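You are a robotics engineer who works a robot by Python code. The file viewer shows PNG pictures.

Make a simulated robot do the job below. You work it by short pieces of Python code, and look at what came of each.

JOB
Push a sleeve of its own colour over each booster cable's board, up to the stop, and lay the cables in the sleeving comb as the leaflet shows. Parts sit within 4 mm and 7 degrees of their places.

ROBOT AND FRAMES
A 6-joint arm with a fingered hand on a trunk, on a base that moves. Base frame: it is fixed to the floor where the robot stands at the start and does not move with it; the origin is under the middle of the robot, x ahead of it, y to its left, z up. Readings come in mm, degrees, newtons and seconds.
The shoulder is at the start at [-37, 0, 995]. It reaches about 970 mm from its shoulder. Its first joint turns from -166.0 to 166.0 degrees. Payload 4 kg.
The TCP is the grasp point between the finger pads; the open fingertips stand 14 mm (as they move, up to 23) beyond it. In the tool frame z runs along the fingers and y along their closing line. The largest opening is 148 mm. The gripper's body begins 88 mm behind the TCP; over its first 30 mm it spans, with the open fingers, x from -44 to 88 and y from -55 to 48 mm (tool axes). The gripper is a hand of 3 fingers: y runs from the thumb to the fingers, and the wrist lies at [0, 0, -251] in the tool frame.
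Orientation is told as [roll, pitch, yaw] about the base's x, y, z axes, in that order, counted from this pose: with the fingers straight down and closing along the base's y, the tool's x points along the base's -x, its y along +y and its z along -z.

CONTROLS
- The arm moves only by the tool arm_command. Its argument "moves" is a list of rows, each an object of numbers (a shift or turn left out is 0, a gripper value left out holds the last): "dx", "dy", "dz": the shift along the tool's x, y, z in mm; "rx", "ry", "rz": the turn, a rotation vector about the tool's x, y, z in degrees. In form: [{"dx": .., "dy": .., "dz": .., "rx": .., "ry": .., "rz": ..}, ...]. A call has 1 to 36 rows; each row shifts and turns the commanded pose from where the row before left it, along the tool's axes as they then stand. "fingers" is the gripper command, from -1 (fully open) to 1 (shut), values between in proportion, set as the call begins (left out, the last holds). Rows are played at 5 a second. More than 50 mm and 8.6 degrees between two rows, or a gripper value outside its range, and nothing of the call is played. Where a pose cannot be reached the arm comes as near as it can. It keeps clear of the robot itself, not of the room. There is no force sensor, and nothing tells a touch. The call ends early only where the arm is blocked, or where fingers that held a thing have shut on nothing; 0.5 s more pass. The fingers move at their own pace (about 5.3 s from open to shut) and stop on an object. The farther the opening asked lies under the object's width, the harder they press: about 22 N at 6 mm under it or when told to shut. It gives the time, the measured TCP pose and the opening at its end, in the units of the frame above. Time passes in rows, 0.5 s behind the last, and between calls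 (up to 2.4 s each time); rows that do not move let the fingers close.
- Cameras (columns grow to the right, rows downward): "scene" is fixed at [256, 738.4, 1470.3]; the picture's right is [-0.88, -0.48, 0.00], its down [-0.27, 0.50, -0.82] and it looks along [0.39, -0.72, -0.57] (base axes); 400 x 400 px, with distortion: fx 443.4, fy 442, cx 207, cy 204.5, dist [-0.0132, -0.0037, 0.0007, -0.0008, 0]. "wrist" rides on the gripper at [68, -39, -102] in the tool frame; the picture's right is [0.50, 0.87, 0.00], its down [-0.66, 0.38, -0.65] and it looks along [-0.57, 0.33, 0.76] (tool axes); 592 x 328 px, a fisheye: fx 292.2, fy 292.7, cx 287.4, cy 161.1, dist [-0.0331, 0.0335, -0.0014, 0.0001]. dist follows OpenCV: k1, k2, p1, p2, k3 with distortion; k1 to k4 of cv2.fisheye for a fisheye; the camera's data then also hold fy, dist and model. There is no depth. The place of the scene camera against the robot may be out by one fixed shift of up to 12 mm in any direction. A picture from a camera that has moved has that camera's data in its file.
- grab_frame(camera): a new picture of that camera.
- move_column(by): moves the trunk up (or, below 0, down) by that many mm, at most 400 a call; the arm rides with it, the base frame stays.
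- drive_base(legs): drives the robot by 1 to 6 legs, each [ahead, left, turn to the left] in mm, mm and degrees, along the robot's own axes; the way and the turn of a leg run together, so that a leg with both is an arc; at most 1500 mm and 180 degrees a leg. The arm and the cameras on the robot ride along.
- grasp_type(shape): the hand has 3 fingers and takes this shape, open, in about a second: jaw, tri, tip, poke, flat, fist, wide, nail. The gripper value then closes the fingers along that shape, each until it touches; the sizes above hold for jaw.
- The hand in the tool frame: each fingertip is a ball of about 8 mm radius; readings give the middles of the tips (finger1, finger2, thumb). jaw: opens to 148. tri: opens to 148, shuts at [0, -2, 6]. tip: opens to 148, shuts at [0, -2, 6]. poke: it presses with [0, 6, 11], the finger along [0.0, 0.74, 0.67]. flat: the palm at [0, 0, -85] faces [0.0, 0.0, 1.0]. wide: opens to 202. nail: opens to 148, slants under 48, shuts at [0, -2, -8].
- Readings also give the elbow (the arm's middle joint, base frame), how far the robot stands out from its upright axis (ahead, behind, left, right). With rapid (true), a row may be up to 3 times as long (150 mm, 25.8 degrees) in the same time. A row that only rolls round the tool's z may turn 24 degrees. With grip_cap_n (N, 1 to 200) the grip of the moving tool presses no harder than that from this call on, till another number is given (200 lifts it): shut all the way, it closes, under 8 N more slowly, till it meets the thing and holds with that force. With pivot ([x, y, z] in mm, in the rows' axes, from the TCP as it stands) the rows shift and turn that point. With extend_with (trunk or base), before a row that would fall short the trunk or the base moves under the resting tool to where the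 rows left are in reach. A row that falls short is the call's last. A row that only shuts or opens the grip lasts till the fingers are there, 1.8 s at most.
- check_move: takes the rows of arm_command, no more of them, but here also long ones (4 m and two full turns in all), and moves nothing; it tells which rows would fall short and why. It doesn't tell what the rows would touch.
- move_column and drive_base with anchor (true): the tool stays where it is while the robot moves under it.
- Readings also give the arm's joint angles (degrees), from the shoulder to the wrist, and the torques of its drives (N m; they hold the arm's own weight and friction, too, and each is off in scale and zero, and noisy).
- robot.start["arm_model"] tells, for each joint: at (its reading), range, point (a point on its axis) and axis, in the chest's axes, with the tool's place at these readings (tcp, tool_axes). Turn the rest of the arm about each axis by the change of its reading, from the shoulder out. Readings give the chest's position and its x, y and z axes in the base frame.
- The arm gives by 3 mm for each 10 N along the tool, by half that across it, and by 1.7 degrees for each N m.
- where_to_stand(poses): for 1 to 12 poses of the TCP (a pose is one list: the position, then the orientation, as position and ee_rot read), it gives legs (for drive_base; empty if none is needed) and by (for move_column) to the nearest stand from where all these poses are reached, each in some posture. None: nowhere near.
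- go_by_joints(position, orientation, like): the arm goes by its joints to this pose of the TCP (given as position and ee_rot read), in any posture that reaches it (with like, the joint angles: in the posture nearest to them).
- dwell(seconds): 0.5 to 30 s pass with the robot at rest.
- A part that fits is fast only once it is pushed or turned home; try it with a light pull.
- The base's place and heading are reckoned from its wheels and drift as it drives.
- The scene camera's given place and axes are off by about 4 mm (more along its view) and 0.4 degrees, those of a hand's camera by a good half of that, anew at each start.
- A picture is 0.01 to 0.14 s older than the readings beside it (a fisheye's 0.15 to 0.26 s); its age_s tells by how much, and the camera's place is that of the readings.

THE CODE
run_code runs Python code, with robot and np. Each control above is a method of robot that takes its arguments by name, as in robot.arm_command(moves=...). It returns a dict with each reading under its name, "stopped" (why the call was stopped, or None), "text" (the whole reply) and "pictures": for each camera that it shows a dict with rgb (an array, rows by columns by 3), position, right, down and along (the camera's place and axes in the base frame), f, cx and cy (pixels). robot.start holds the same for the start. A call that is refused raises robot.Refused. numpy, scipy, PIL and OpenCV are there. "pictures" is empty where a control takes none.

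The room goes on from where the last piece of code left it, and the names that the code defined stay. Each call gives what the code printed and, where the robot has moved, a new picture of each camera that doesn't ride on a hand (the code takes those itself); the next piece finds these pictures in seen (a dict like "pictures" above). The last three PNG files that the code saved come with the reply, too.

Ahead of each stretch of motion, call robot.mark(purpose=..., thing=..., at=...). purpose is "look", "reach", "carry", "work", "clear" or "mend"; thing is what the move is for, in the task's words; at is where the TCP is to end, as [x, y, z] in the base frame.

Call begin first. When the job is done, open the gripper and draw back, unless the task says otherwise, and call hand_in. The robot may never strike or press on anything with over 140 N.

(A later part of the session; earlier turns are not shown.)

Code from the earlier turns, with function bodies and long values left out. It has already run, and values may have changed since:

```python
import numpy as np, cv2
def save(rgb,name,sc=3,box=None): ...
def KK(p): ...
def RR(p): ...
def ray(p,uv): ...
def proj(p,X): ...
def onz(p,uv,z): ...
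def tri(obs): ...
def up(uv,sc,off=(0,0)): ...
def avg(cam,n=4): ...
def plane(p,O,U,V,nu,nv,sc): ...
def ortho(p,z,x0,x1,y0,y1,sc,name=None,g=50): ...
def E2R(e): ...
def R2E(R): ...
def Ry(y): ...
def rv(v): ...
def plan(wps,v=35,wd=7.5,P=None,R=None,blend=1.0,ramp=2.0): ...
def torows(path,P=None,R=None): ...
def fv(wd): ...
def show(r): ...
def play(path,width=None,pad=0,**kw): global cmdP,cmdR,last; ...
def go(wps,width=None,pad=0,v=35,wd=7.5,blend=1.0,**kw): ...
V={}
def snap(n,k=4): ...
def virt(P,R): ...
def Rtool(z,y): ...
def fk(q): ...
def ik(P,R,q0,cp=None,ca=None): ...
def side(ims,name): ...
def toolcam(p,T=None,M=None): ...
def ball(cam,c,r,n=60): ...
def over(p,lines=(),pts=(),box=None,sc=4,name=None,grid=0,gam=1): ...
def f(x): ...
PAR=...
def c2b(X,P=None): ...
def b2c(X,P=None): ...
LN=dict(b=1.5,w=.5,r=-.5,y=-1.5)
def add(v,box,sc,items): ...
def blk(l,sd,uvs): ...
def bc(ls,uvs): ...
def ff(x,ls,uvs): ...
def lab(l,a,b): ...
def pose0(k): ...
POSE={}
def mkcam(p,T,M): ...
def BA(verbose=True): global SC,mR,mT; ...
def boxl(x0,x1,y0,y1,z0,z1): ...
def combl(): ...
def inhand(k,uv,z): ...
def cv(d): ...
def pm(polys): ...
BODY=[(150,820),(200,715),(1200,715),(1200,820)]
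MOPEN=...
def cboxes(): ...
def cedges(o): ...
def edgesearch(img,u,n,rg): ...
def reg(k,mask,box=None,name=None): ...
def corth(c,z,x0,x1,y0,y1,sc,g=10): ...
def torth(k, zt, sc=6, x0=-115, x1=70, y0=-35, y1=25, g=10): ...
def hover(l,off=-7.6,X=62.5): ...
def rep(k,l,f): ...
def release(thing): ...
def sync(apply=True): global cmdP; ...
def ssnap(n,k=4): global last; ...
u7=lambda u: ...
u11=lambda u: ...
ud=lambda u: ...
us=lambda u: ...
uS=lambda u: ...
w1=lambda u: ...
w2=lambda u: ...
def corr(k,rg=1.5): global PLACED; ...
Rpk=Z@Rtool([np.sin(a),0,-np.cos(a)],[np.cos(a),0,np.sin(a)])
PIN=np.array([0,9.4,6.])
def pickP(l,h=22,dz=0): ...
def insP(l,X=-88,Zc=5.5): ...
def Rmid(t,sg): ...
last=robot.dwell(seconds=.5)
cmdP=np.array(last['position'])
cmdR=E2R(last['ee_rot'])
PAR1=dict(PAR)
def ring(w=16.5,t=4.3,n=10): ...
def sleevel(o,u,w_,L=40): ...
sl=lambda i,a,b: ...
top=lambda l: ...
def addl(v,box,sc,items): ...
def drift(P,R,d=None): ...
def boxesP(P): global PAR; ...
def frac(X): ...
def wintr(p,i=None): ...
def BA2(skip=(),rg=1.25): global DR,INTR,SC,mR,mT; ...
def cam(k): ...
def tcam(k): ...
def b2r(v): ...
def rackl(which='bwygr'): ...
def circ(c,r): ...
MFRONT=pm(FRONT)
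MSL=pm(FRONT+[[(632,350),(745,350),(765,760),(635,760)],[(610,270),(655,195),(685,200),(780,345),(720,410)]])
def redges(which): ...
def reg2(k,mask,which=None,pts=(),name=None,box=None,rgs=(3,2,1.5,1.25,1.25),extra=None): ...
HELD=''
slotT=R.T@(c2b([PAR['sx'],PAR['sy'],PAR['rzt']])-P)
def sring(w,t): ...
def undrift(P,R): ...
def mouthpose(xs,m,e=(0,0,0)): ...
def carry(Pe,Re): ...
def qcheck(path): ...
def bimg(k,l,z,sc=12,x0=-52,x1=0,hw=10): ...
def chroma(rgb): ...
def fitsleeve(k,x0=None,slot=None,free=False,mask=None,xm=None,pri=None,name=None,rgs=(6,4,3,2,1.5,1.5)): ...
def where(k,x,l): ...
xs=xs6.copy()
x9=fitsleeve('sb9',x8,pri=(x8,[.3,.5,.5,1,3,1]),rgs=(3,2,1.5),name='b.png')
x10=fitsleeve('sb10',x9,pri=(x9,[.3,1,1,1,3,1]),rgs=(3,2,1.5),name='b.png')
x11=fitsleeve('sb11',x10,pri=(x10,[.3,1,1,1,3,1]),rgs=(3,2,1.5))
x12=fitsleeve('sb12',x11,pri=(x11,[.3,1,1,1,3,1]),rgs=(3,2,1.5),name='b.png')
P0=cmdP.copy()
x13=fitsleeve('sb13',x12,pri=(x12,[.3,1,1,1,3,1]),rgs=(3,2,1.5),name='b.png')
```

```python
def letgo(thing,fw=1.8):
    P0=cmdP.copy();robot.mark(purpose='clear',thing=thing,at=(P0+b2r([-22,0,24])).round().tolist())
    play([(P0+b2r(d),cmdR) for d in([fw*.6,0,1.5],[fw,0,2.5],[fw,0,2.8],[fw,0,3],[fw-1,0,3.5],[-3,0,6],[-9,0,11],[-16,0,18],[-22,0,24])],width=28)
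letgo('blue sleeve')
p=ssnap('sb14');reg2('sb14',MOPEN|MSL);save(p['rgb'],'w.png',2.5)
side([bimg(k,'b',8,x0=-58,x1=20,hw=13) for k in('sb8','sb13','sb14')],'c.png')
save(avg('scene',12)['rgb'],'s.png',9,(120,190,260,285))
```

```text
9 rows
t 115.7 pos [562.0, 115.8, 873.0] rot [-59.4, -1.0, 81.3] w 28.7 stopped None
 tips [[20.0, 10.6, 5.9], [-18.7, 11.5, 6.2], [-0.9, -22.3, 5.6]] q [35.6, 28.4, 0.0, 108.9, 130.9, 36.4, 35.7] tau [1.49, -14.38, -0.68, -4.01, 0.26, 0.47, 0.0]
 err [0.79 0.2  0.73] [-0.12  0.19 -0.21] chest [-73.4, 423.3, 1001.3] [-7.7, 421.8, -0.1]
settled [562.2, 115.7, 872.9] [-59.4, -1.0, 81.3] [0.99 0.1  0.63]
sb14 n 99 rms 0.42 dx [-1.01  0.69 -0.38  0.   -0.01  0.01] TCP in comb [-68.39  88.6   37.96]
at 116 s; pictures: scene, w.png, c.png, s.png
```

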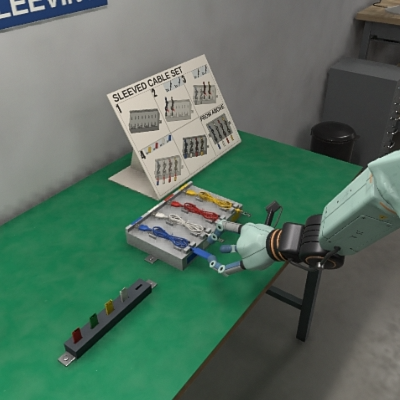

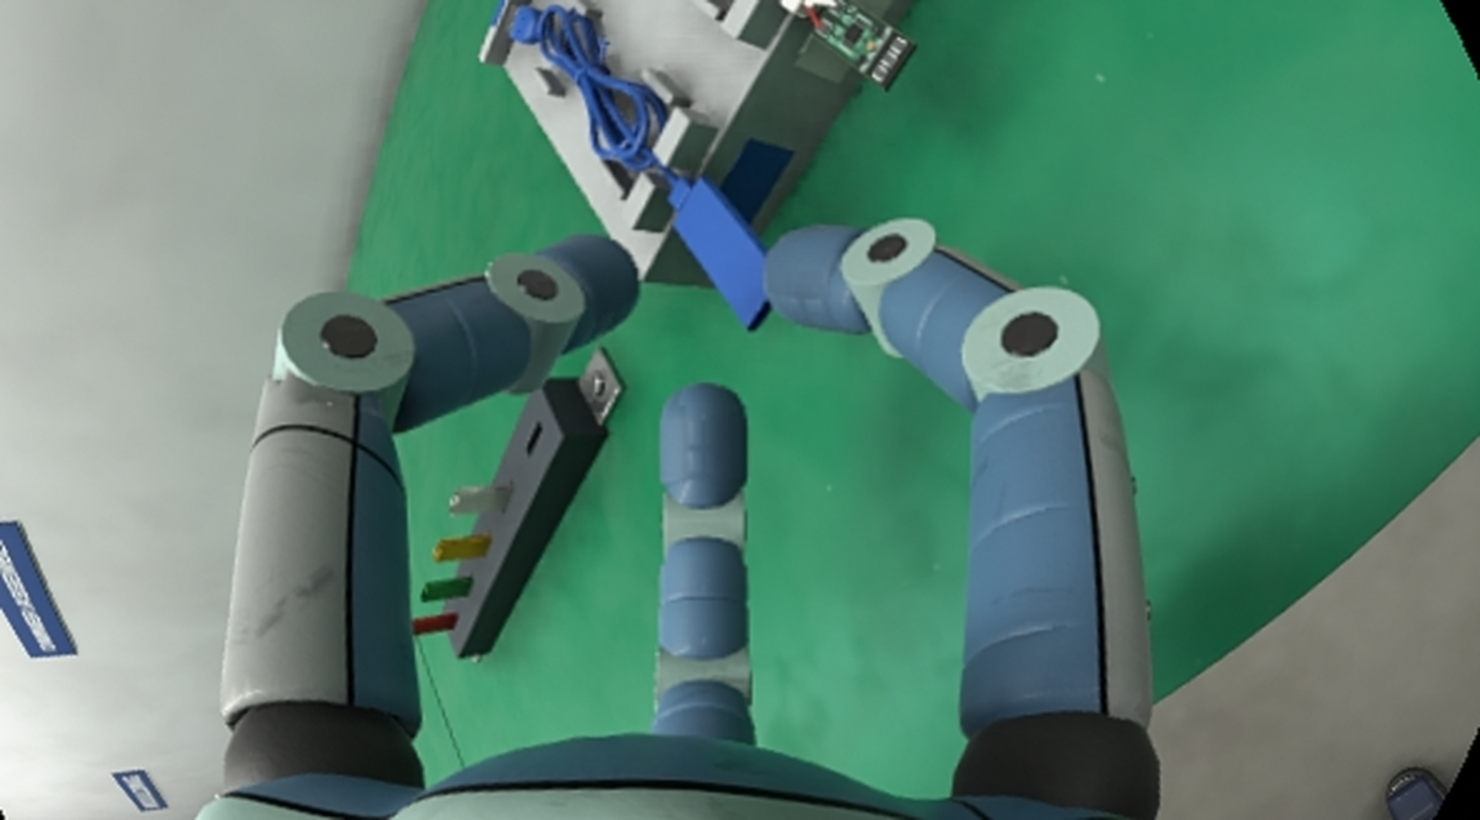

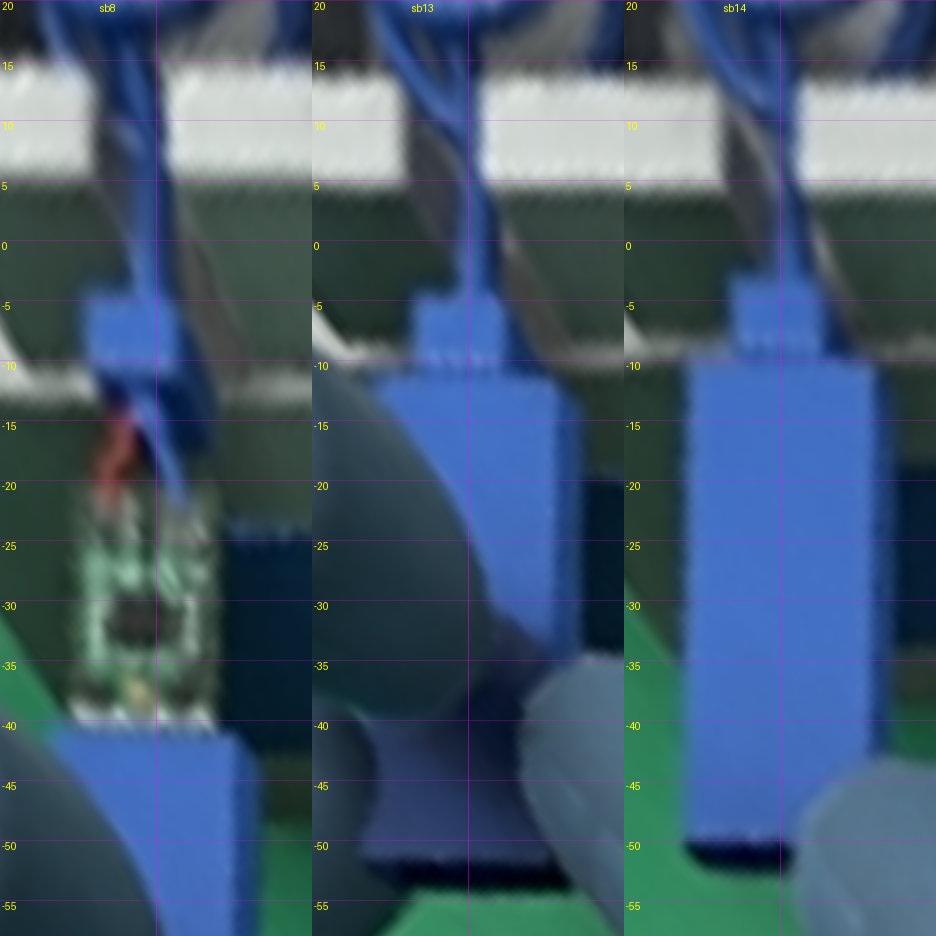

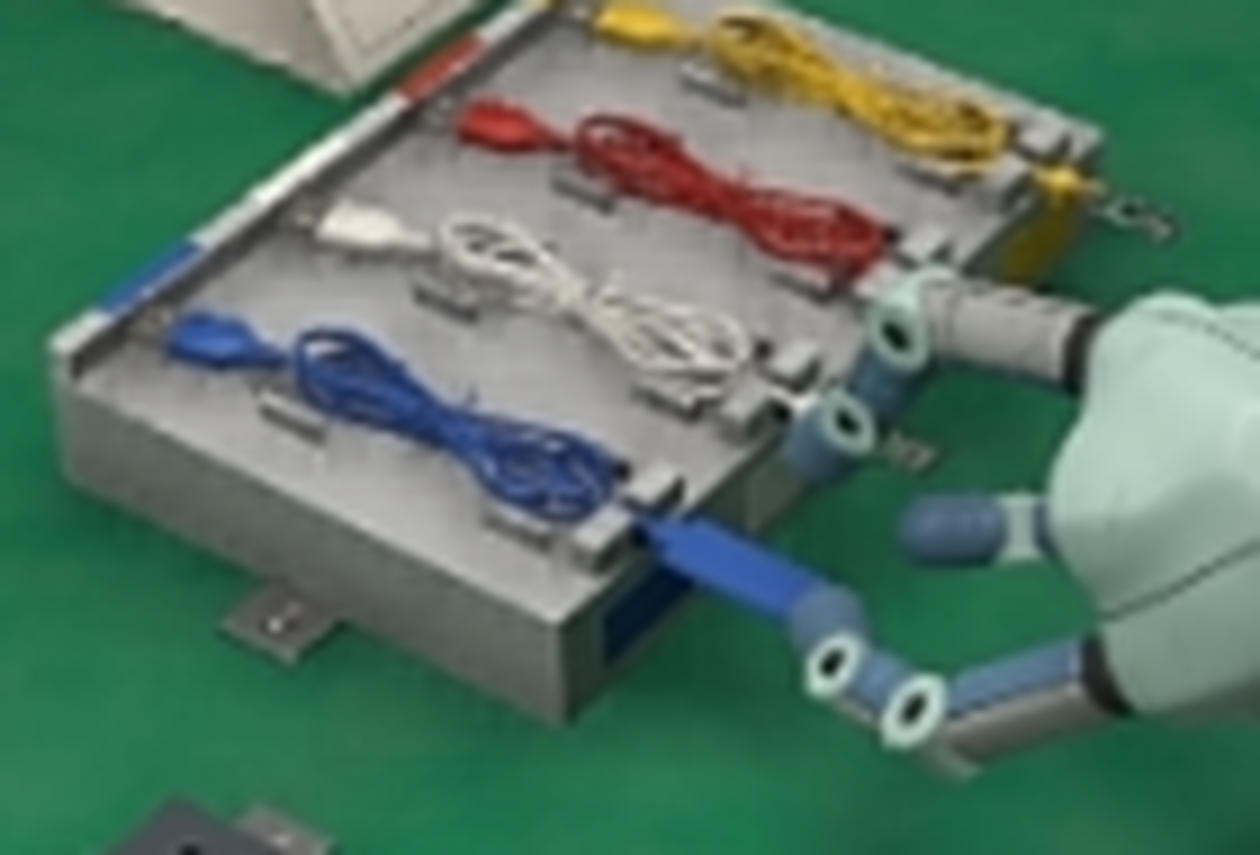

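```python
def pickpose(l,Zc,dx=1.2):
    R=rv([0,0,PAR['yaw']-PAR1['yaw']])@Rpk;return undrift(c2b([PAR['tx'+l]+dx,PAR['ty'+l],Zc])-R@PIN,R)
def back(Pe,Re):
    P0=cmdP.copy();w=[]
    for t,z in((.2,888),(.5,895),(.82,890)):
        P=P0+(Pe-P0)*(t*1.1)+[-18*np.sin(np.pi*t),0,0];P[2]=z;w.append((P,Rmid(1-t*1.12,1)))
    return plan(w+[(Pe,Re)],v=[26,26,26,10],wd=8,blend=2)
NAME=dict(b='blue',w='white',r='red',y='yellow')
def tohover(l,which):
    global HELD
    sync();Pe,Re=pickpose(l,26);robot.mark(purpose='reach',thing=NAME[l]+' sleeve',at=pickpose(l,9)[0].round().tolist())
    path=back(Pe,rv([0,0,.25])@Re);qcheck(path);c=robot.check_move(moves=torows(path));assert 'every row' in c['text'],c['text']
    play(path,width=25);k='s'+l+'1';ssnap(k);HELD='';reg2(k,MOPEN|MSL,which,name='a.png',box=(180,0,420,200),rgs=(4,3,2,1.5,1.25))
    P,R=POSE[k];d=np.array([PAR['tx'+l]+1.2,PAR['ty'+l],9.])-b2c(P+R@PIN);print('to go',d);return d
d=tohover('w','wygr')
```

```text
sync [ 0.07 -0.1   0.66]
q min [ 12.4  22.9   0.   81.6  14.3  15.5 -17.1   0. ] max [ 35.6  32.7   0.  109.  129.5  36.2  33.8   0. ] step [1.2 1.2 0.  1.7 7.5 2.2 4.5 0. ]
27 rows
t 122.1 pos [670.0, 284.5, 860.7] rot [32.9, 0.1, -96.0] w 24.8 stopped None
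 tips [[17.9, 9.6, 5.9], [-17.5, 9.1, 5.5], [0.6, -21.8, 6.1]] q [12.3, 32.9, 0.0, 80.9, 14.1, 22.7, -17.0] tau [0.45, -16.65, -0.64, -4.6, 0.1, -0.38, 0.03]
 err [ 0.6  -0.36  0.91] [0.13 0.16 0.26] chest [-73.4, 423.3, 1001.3] [-7.7, 421.8, -0.1]
settled [669.9, 284.4, 860.6] [32.9, 0.2, -96.0] [ 0.5  -0.46  0.81]
sw1 n 112 rms 0.43 dx [-0.5  -0.39 -0.19 -0.05 -0.   -0.  ] TCP in comb [ 20.64 268.33  25.79]
to go [ -0.23   0.34 -16.86]
at 123 s; pictures: scene, a.png
```

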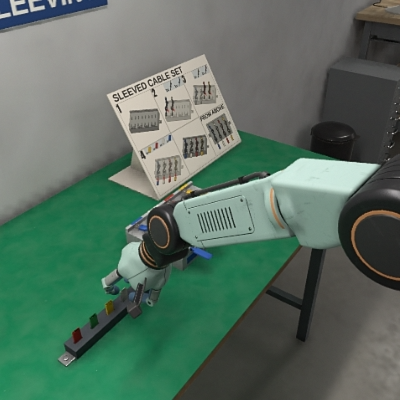

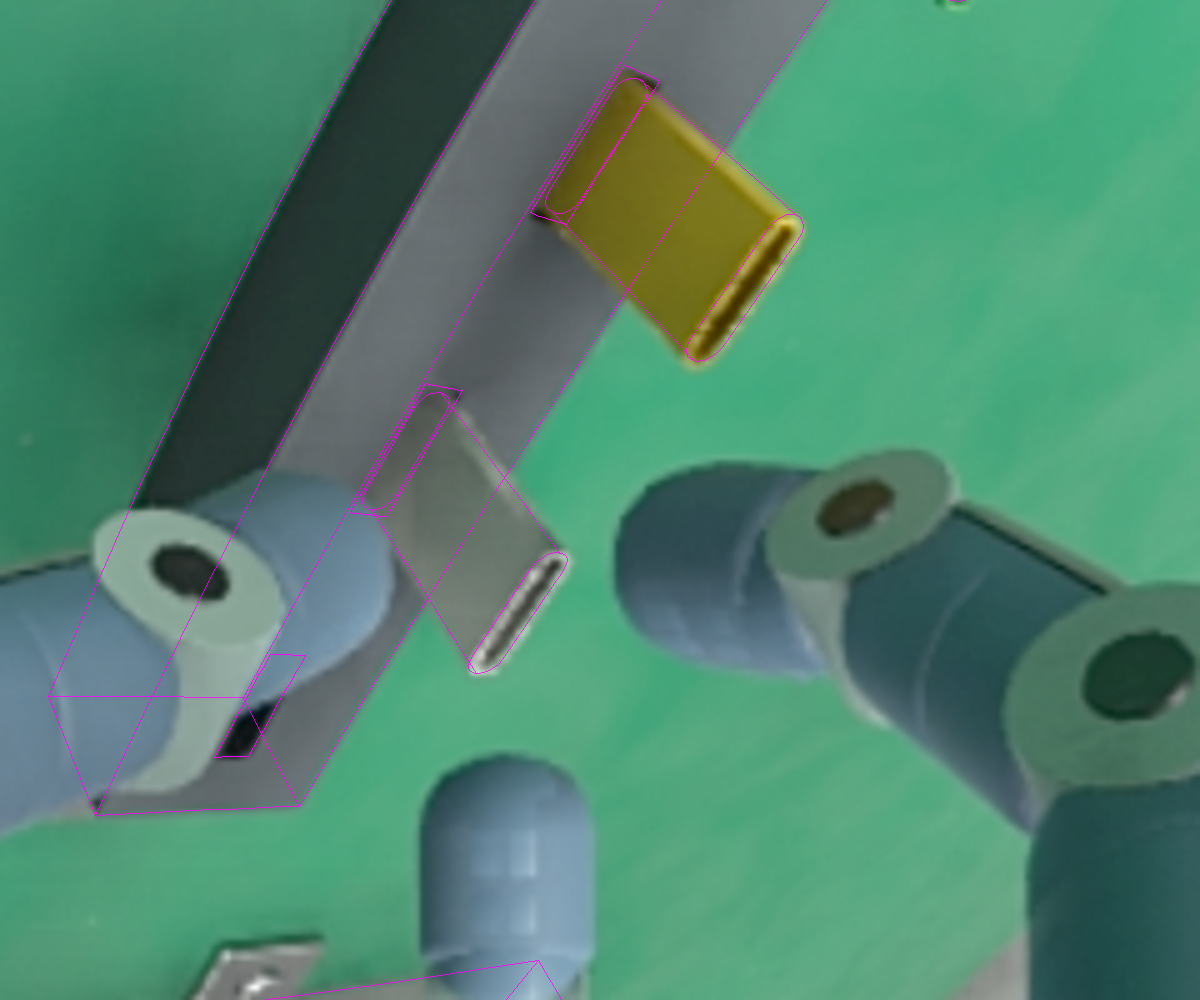

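```python
def pinch(l,d,which):
    P0=cmdP.copy();go([(P0+b2r([d[0],d[1],-4]),cmdR),(P0+b2r(d),cmdR)],v=6,blend=.5)
    k='s'+l;snap(k+'2');reg2(k+'2',MOPEN|MSL,which);P,R=POSE[k+'2'];e=b2c(P+R@PIN)-[PAR['tx'+l],PAR['ty'+l],9];print('pinch off',e)
    if abs(e[0]-1)<1.5 and abs(e[1])<1.3 and abs(e[2])<2.2:
        play([],width=14,pad=1,grip_cap_n=8)
    ssnap(k+'3');print(last['fingertips'])
    side([over(cam(q),box=(230,70,340,190),sc=7,grid=10,gam=.7) for q in(k+'2',k+'3')],'a.png')
pinch('w',d,'wygr')
```

```text
5 rows
t 124.0 pos [668.7, 284.2, 844.1] rot [32.9, 0.2, -96.0] w 24.8 stopped None
 tips [[18.2, 11.2, 6.6], [-17.5, 9.1, 5.5], [0.6, -21.8, 6.1]] q [12.2, 34.0, 0.0, 81.9, 15.4, 20.7, -18.2] tau [0.03, -16.68, -0.77, -4.67, 0.05, -0.4, 0.03]
 err [-0.53 -1.02  1.17] [0.22 0.14 0.26] chest [-73.4, 423.2, 1001.3] [-7.7, 421.8, -0.1]
sw2 n 106 rms 0.44 dx [-0.07  0.49 -0.48 -0.04 -0.   -0.01] TCP in comb [ 20.16 269.21   9.25]
pinch off [0.96 0.54 0.31]
1 rows
t 124.9 pos [669.1, 284.4, 844.4] rot [32.9, 0.1, -96.2] w 15.5 stopped None
 tips [[14.6, 8.2, 6.5], [-14.9, 7.5, 6.4], [-0.1, -15.1, 5.2]] q [12.2, 34.0, 0.0, 81.9, 15.3, 20.7, -18.1] tau [0.19, -16.89, -0.63, -4.38, 0.08, -0.34, 0.03]
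 err [-0.13 -0.82  1.47] [0.13 0.16 0.06] chest [-73.5, 423.3, 1001.3] [-7.7, 421.8, -0.1]
settled [668.8, 285.9, 844.6] [33.0, 0.2, -96.2] [-0.43  0.68  1.67]
[[15.2, 7.8, 7.6], [-14.9, 7.4, 7.0], [-0.1, -15.1, 5.2]]
at 125 s; pictures: scene, a.png
```

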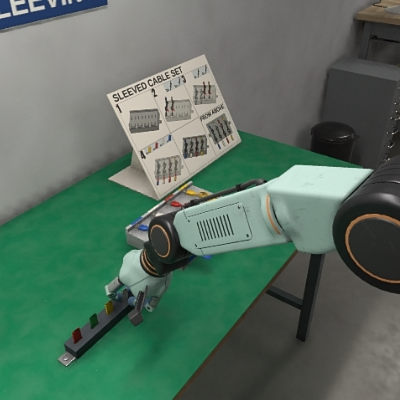

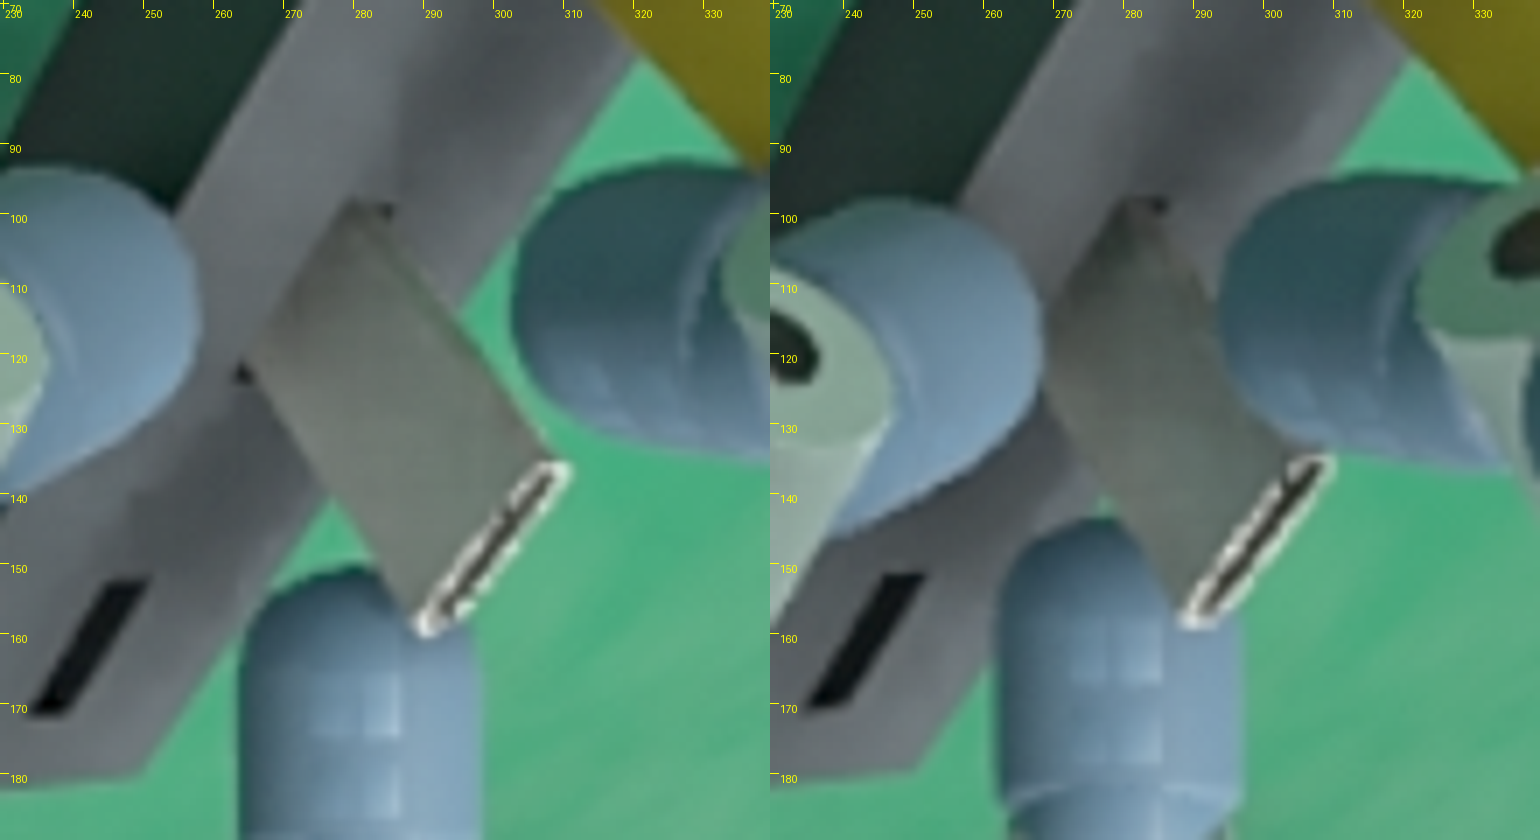

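```python
play([],width=10.8,pad=1,grip_cap_n=8)
ssnap('sw3b');print(last['fingertips'],last['gripper_width'])
side([over(cam(q),box=(230,70,340,190),sc=7,grid=10,gam=.7) for q in('sw3','sw3b')],'a.png')
```

```text
1 rows
t 126.1 pos [669.3, 285.9, 844.6] rot [33.0, 0.2, -96.2] w 12.0 stopped None
 tips [[14.6, 5.1, 6.0], [-14.8, 6.3, 7.1], [0.0, -10.2, 4.0]] q [12.2, 34.0, 0.0, 81.8, 15.3, 20.7, -18.1] tau [0.23, -15.85, -0.7, -3.9, 0.08, -0.08, -0.04]
 err [0.07 0.68 1.67] [0.21 0.04 0.06] chest [-73.3, 423.2, 1001.3] [-7.7, 421.8, -0.1]
settled [668.7, 286.0, 844.4] [32.8, 0.1, -96.2] [-0.53  0.78  1.47]
[[15.1, 8.4, 6.9], [-15.0, 7.6, 7.3], [0.0, -12.7, 5.8]] 10.6
at 127 s; pictures: scene, a.png
```

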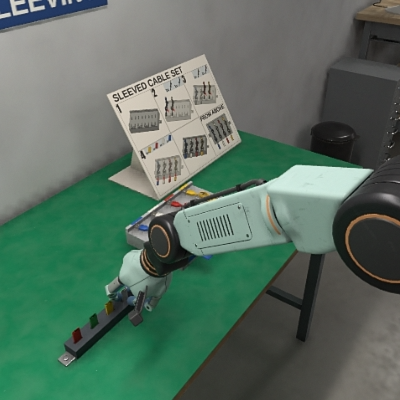

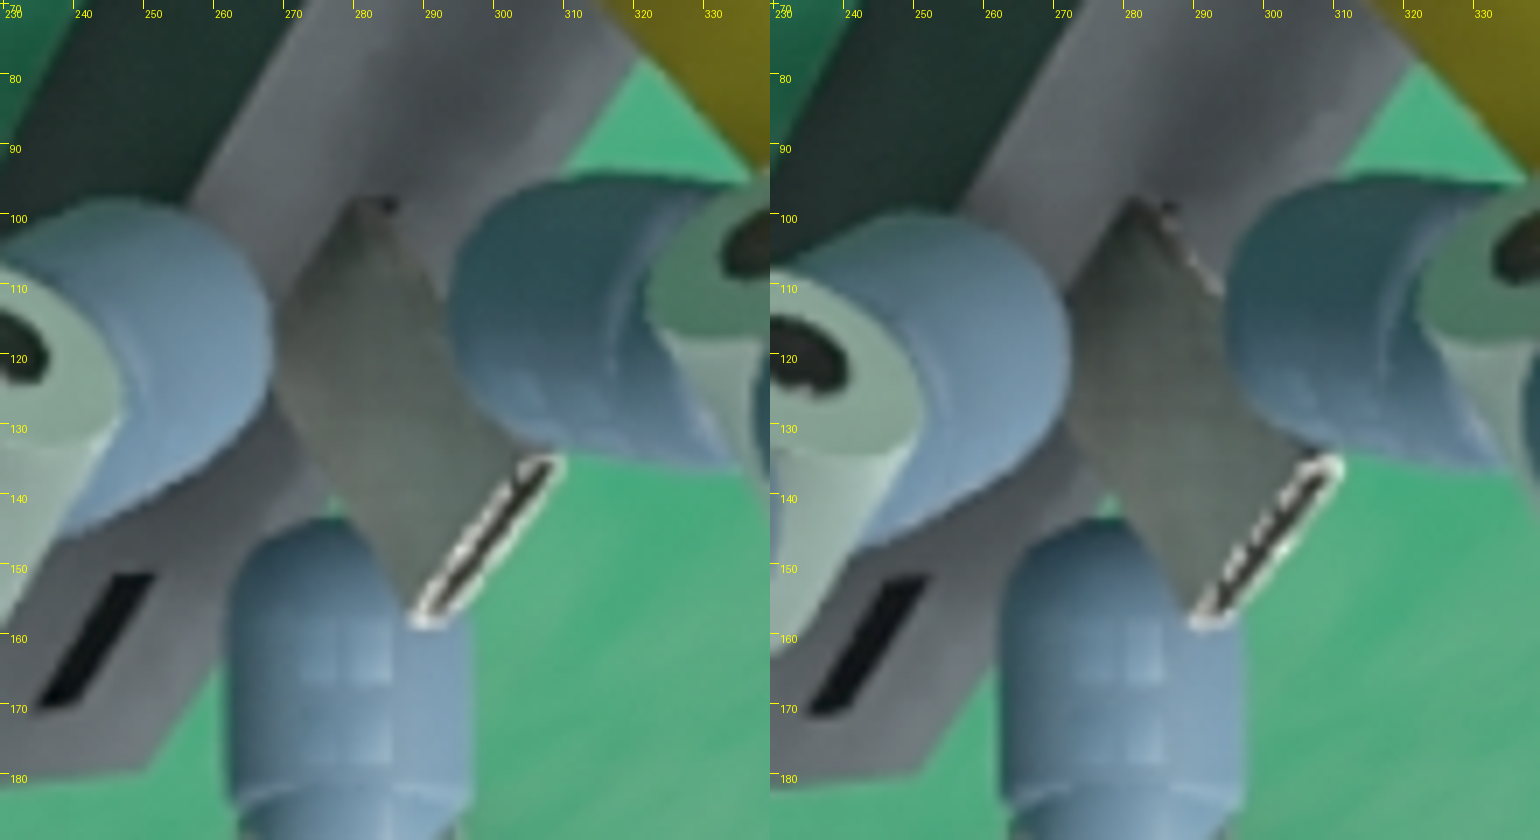

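```python
for i in range(2):
    last=robot.dwell(seconds=.5);print(last['t'],last['gripper_width'],last['fingertips'],last['joint torques'])
print(last['text'])
```

```text
127.1 10.5 [[14.2, 8.0, 7.0], [-15.0, 8.6, 6.6], [0.0, -12.7, 5.8]] [0.16, -16.38, -0.84, -4.38, 0.1, -0.29, -0.02]
127.6 10.9 [[14.4, 6.9, 5.8], [-13.7, 7.3, 6.8], [0.0, -12.7, 5.8]] [0.06, -16.0, -0.81, -4.23, 0.06, -0.25, 0.01]
t: 127.6
position: [668.9, 285.9, 844.5]
ee_rot: [33.0, 0.2, -96.3]
gripper_width: 10.9
shape: jaw
fingertips: [[14.4, 6.9, 5.8], [-13.7, 7.3, 6.8], [0.0, -12.7, 5.8]]
joint angles: [12.2, 34.0, 0.0, 81.9, 15.3, 20.7, -18.1]
joint torques: [0.06, -16.0, -0.81, -4.23, 0.06, -0.25, 0.01]
elbow: [245.7, 369.0, 1231.9]
trunk travel left (down, up): [-144.0, 173.0]
robot x, y, heading: [-7.7, 421.8, -0.1]
stands out: [703.0, 316.0, 355.0, 260.0]
chest position: [-73.4, 423.2, 1001.3]
chest axes: [[0.9802, -0.0038, -0.1981], [0.0038, 1.0, 0.0], [0.1981, -0.0008, 0.9802]]
at 128 s; pictures: scene
```

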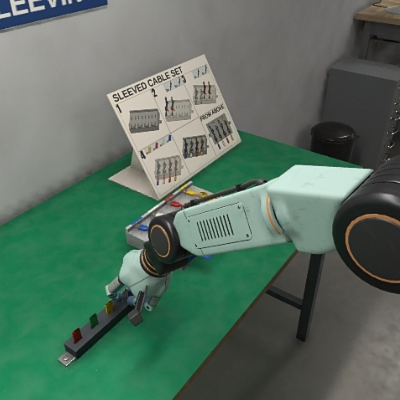

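```python
play([],width=4,pad=1,grip_cap_n=8)
ssnap('sw3c');print(last['fingertips'],last['gripper_width'])
side([over(cam(q),box=(230,70,340,190),sc=7,grid=10,gam=.7) for q in('sw3b','sw3c')],'a.png')
```

```text
1 rows
t 132.8 pos [669.8, 285.2, 842.6] rot [33.0, 0.2, -96.3] w 10.6 stopped None
 tips [[14.6, 4.6, 5.9], [-13.9, 5.6, 6.2], [0.1, -5.1, 2.1]] q [12.2, 34.1, 0.0, 81.8, 15.3, 20.7, -18.0] tau [0.18, -15.78, -0.62, -3.49, 0.1, 0.18, -0.02]
 err [ 0.57 -0.02 -0.33] [ 0.21  0.04 -0.04] chest [-73.3, 423.2, 1001.3] [-7.7, 421.8, -0.1]
settled [669.8, 285.2, 842.6] [33.0, 0.2, -96.3] [ 0.57 -0.02 -0.33]
[[14.6, 4.6, 5.9], [-13.9, 5.6, 6.2], [0.1, -5.1, 2.1]] 10.6
at 134 s; pictures: scene, a.png
```

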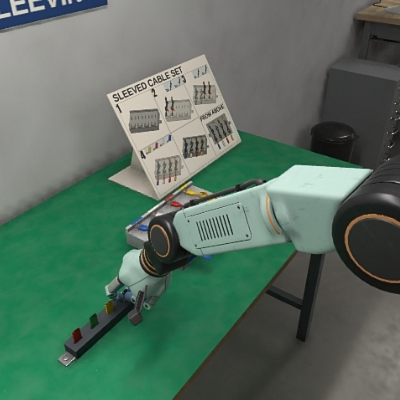

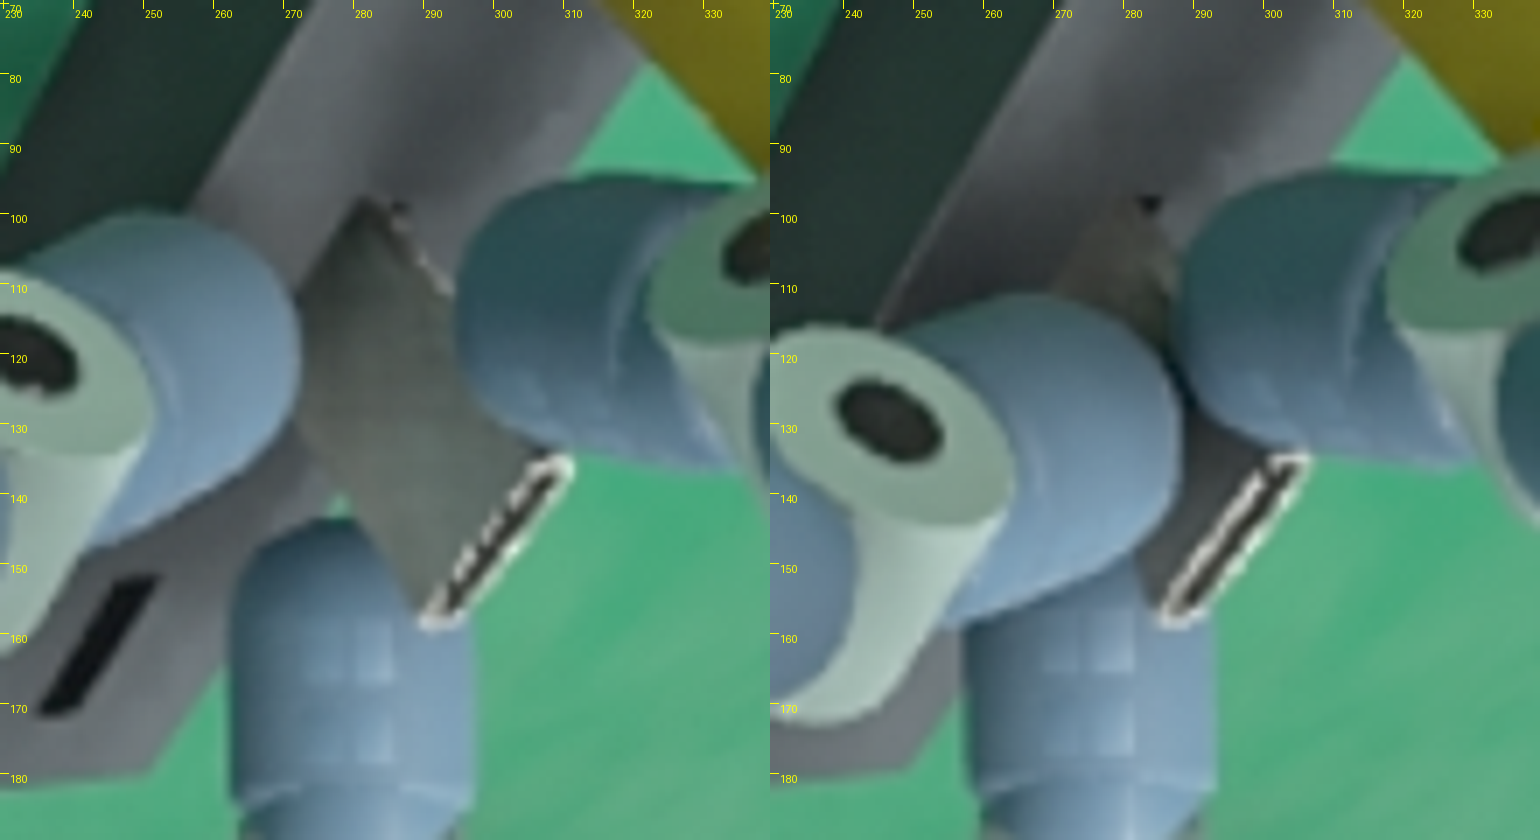

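```python
def masks(k):
    global MFRONT,MSL
    c=tcam(k);t=V[k]['tips'];th=proj(c,t[2]+[.5,0,0])[0];f1=proj(c,t[0]+[.8,.6,0])[0]
    F=[[(205,820),(260,380),(295,290),(410,280),(530,270),tuple((th+[-8,-21])*2.5),tuple((th+[8,22])*2.5),(590,440),(450,470),(435,760)],circ(th,23.5),[(760,228),(850,222),(1030,290),(1100,480),(1170,820),(945,780),(900,430),(830,365),(760,350)],circ(f1,23.5),BODY]
    MFRONT=pm(F);MSL=pm(F+[[(632,350),(745,350),(765,760),(635,760)],[(610,270),(655,195),(685,200),(780,345),(720,410)]])
def liftout(l,which,dx=.8):
    global HELD,slotT
    k='s'+l;robot.mark(purpose='carry',thing=NAME[l]+' sleeve',at=insP(l).round().tolist());P0=cmdP.copy()
    play([(P0+b2r([dx*.6,0,.5]),cmdR),(P0+b2r([dx,0,3]),cmdR),(P0+b2r([dx,0,7]),cmdR)])
    ssnap(k+'4');masks(k+'4');HELD=l;reg2(k+'4',MSL,which);P,R=POSE[k+'4'];i='bwygr'.index(l)
    slotT=R.T@(c2b([PAR['sx']-PAR['ryaw']*.01745*40*i,PAR['sy']+i*PAR['sp'],PAR['rzt']])-P);print('slot',slotT,last['fingertips'],last['gripper_width'])
    if np.mean([last['fingertips'][0][1],last['fingertips'][1][1]])<6.5:
        go([(cmdP+[0,0,23],cmdR)],v=8)
    snap(k+'5');side([over(cam(q),box=(230,70,340,190),sc=7,grid=10,gam=.7) for q in(k+'4',k+'5')],'a.png')
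liftout('w','ygr')
side([bimg(k,'w',6) for k in('w6','y4s','y6','sb14')]+[bimg('sb7','b',6)],'c.png')
```

```text
3 rows
t 135.4 pos [670.1, 284.6, 848.9] rot [32.9, 0.1, -96.1] w 10.2 stopped None
 tips [[14.2, 3.3, 6.1], [-15.1, 3.4, 6.8], [0.1, -5.1, 2.1]] q [12.3, 33.7, 0.0, 81.2, 14.7, 21.7, -17.5] tau [0.34, -17.24, -0.67, -4.4, 0.21, -0.38, -0.09]
 err [ 0.09 -0.53 -1.03] [0.13 0.16 0.16] chest [-73.3, 423.2, 1001.3] [-7.7, 421.8, -0.1]
settled [669.9, 284.6, 849.1] [32.8, 0.1, -96.2] [-0.11 -0.53 -0.83]
sw4 n 101 rms 0.44 dx [ 0.49 -0.01  0.21 -0.04  0.    0.01] TCP in comb [ 21.16 268.63  16.29]
slot [ 0.03 -7.81 29.2 ] [[14.2, 3.3, 6.1], [-15.1, 3.4, 6.8], [0.1, -5.1, 2.1]] 10.2
5 rows
t 137.2 pos [669.4, 284.9, 874.7] rot [32.8, 0.1, -96.2] w 10.2 stopped None
 tips [[14.2, 3.3, 6.1], [-15.1, 3.4, 6.8], [0.1, -5.1, 2.1]] q [12.4, 31.8, 0.0, 80.5, 13.4, 24.3, -16.1] tau [0.42, -16.51, -0.95, -5.14, 0.1, -0.36, -0.05]
 err [-0.61 -0.23  1.77] [0.14 0.25 0.06] chest [-73.4, 423.3, 1001.3] [-7.7, 421.8, -0.1]
at 137 s; pictures: scene, a.png, c.png
```

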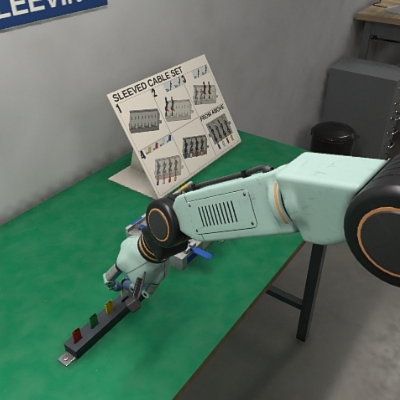

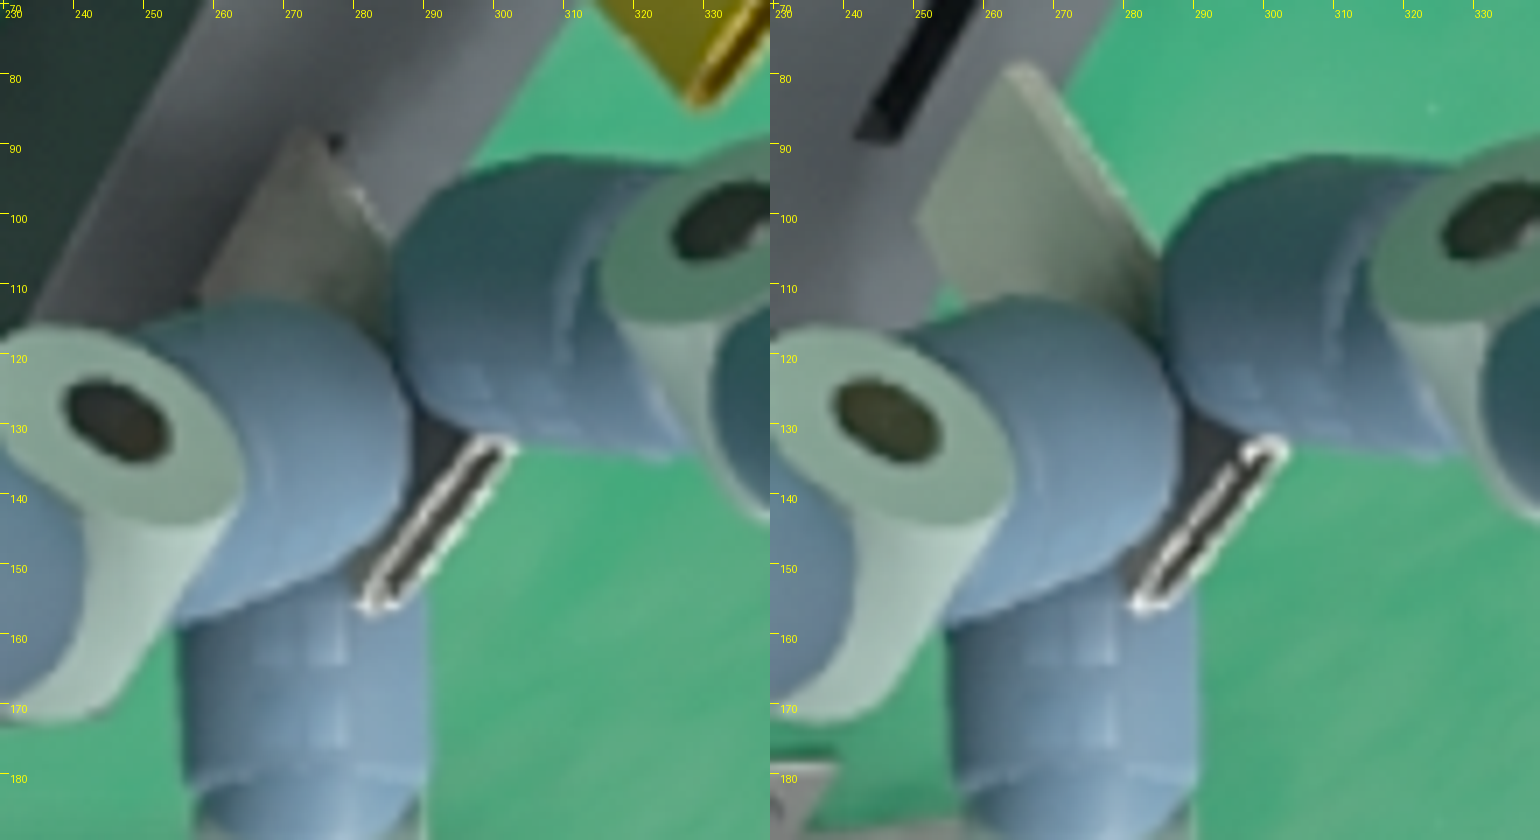

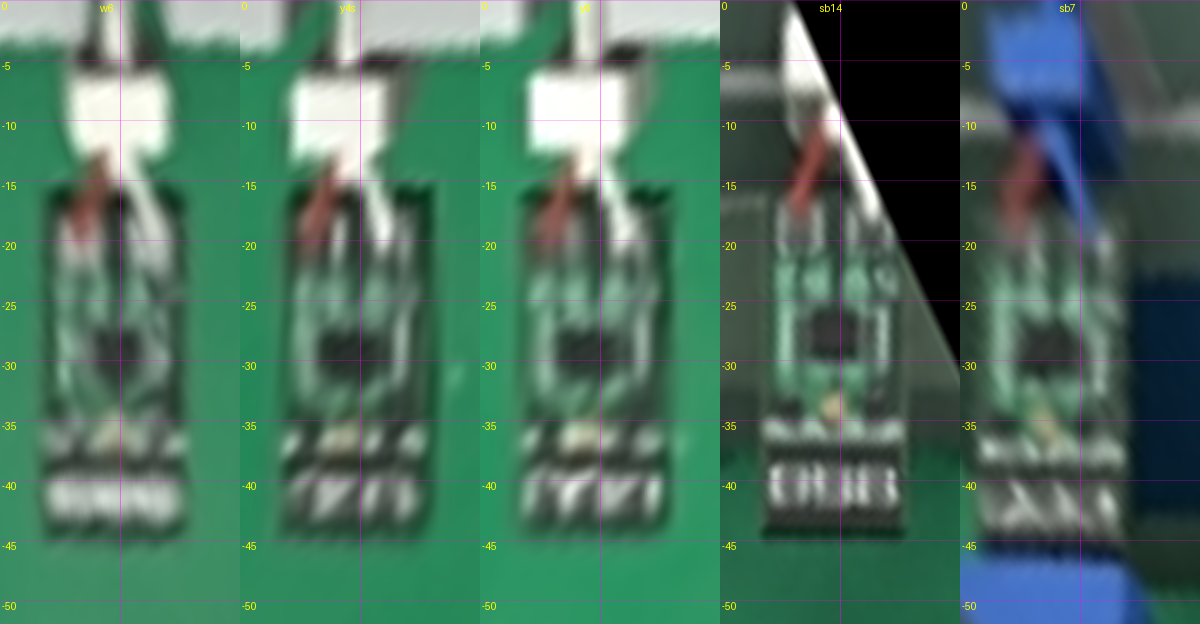

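```python
XB=xs.copy()
x0=XB.copy();x0[:3]+=[.5,-1.8,1.3]
xs=fitsleeve('sw5',x0,slot=slotT,rgs=(4,3,2,1.5,1.5),name='c.png')
def toboard(l,xs,yo,yaw=0):
    k='s'+l+'6';sync();Pe,Re=mouthpose(xs,[-60,LN[l]*PAR['pit']+yo,9],(0,0,yaw+.2));print(Pe,R2E(Re))
    path=carry(Pe,Re);qcheck(path);c=robot.check_move(moves=torows(path));assert 'every row' in c['text'],c['text']
    play(path);ssnap(k);masks(k);reg2(k,MSL,name='a.png',box=(130,0,400,200),rgs=(4,3,2,1.5,1.25))
    x=fitsleeve(k,xs,slot=slotT,rgs=(3,2,1.5,1.5),name='b.png');where(k,xs,l);m,e=where(k,x,l);return x,m,e
if np.abs(xs[3:6]-XB[3:6]).max()<5: xs6,m,e=toboard('w',xs,.5)
```

```text
sw5 sleeve n 95 rms 0.43 x [-0.59  7.08  1.73  2.37  2.52 -1.25 40.3  16.21  4.1 ] mouth [  0.25 -13.34  36.46]
sync [-0.14  0.82  0.63]
[524.53  61.12 849.76] [-59.57   2.41  84.88]
q min [ 12.9  22.1   0.   82.   15.2  16.7 -15.1   0. ] max [ 43.7  33.    0.  107.7 122.1  43.3  33.5   0. ] step [1.5 1.7 0.  2.5 8.1 2.2 4.7 0. ]
26 rows
t 142.9 pos [524.2, 61.7, 849.3] rot [-59.7, 2.5, 84.8] w 10.2 stopped None
 tips [[14.2, 3.3, 6.1], [-15.1, 3.4, 6.8], [0.1, -5.1, 2.1]] q [43.6, 33.0, 0.0, 107.1, 122.1, 43.3, 33.6] tau [1.64, -14.64, -0.71, -3.58, 0.39, 0.54, -0.08]
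 err [-0.33  0.58 -0.46] [-0.1  -0.12 -0.08] chest [-73.4, 423.4, 1001.3] [-7.7, 421.8, -0.1]
settled [524.3, 61.8, 849.1] [-59.6, 2.5, 84.9] [-0.23  0.68 -0.66]
sw6 n 147 rms 0.47 dx [-0.72  0.74 -0.66 -0.   -0.04  0.02] TCP in comb [-99.13  31.    15.68]
sw6 sleeve n 99 rms 0.35 x [-0.51  6.89  1.79  2.28  2.61 -1.08 40.3  16.21  4.1 ] mouth [  0.22 -13.48  36.56]
sw6 mouth in lane [-60.93   1.47   8.74] turn [-0.02 -0.09  0.21]
sw6 mouth in lane [-60.78   1.51   8.82] turn [-0.11 -0.    0.37]
at 143 s; pictures: scene, c.png, a.png, b.png
```

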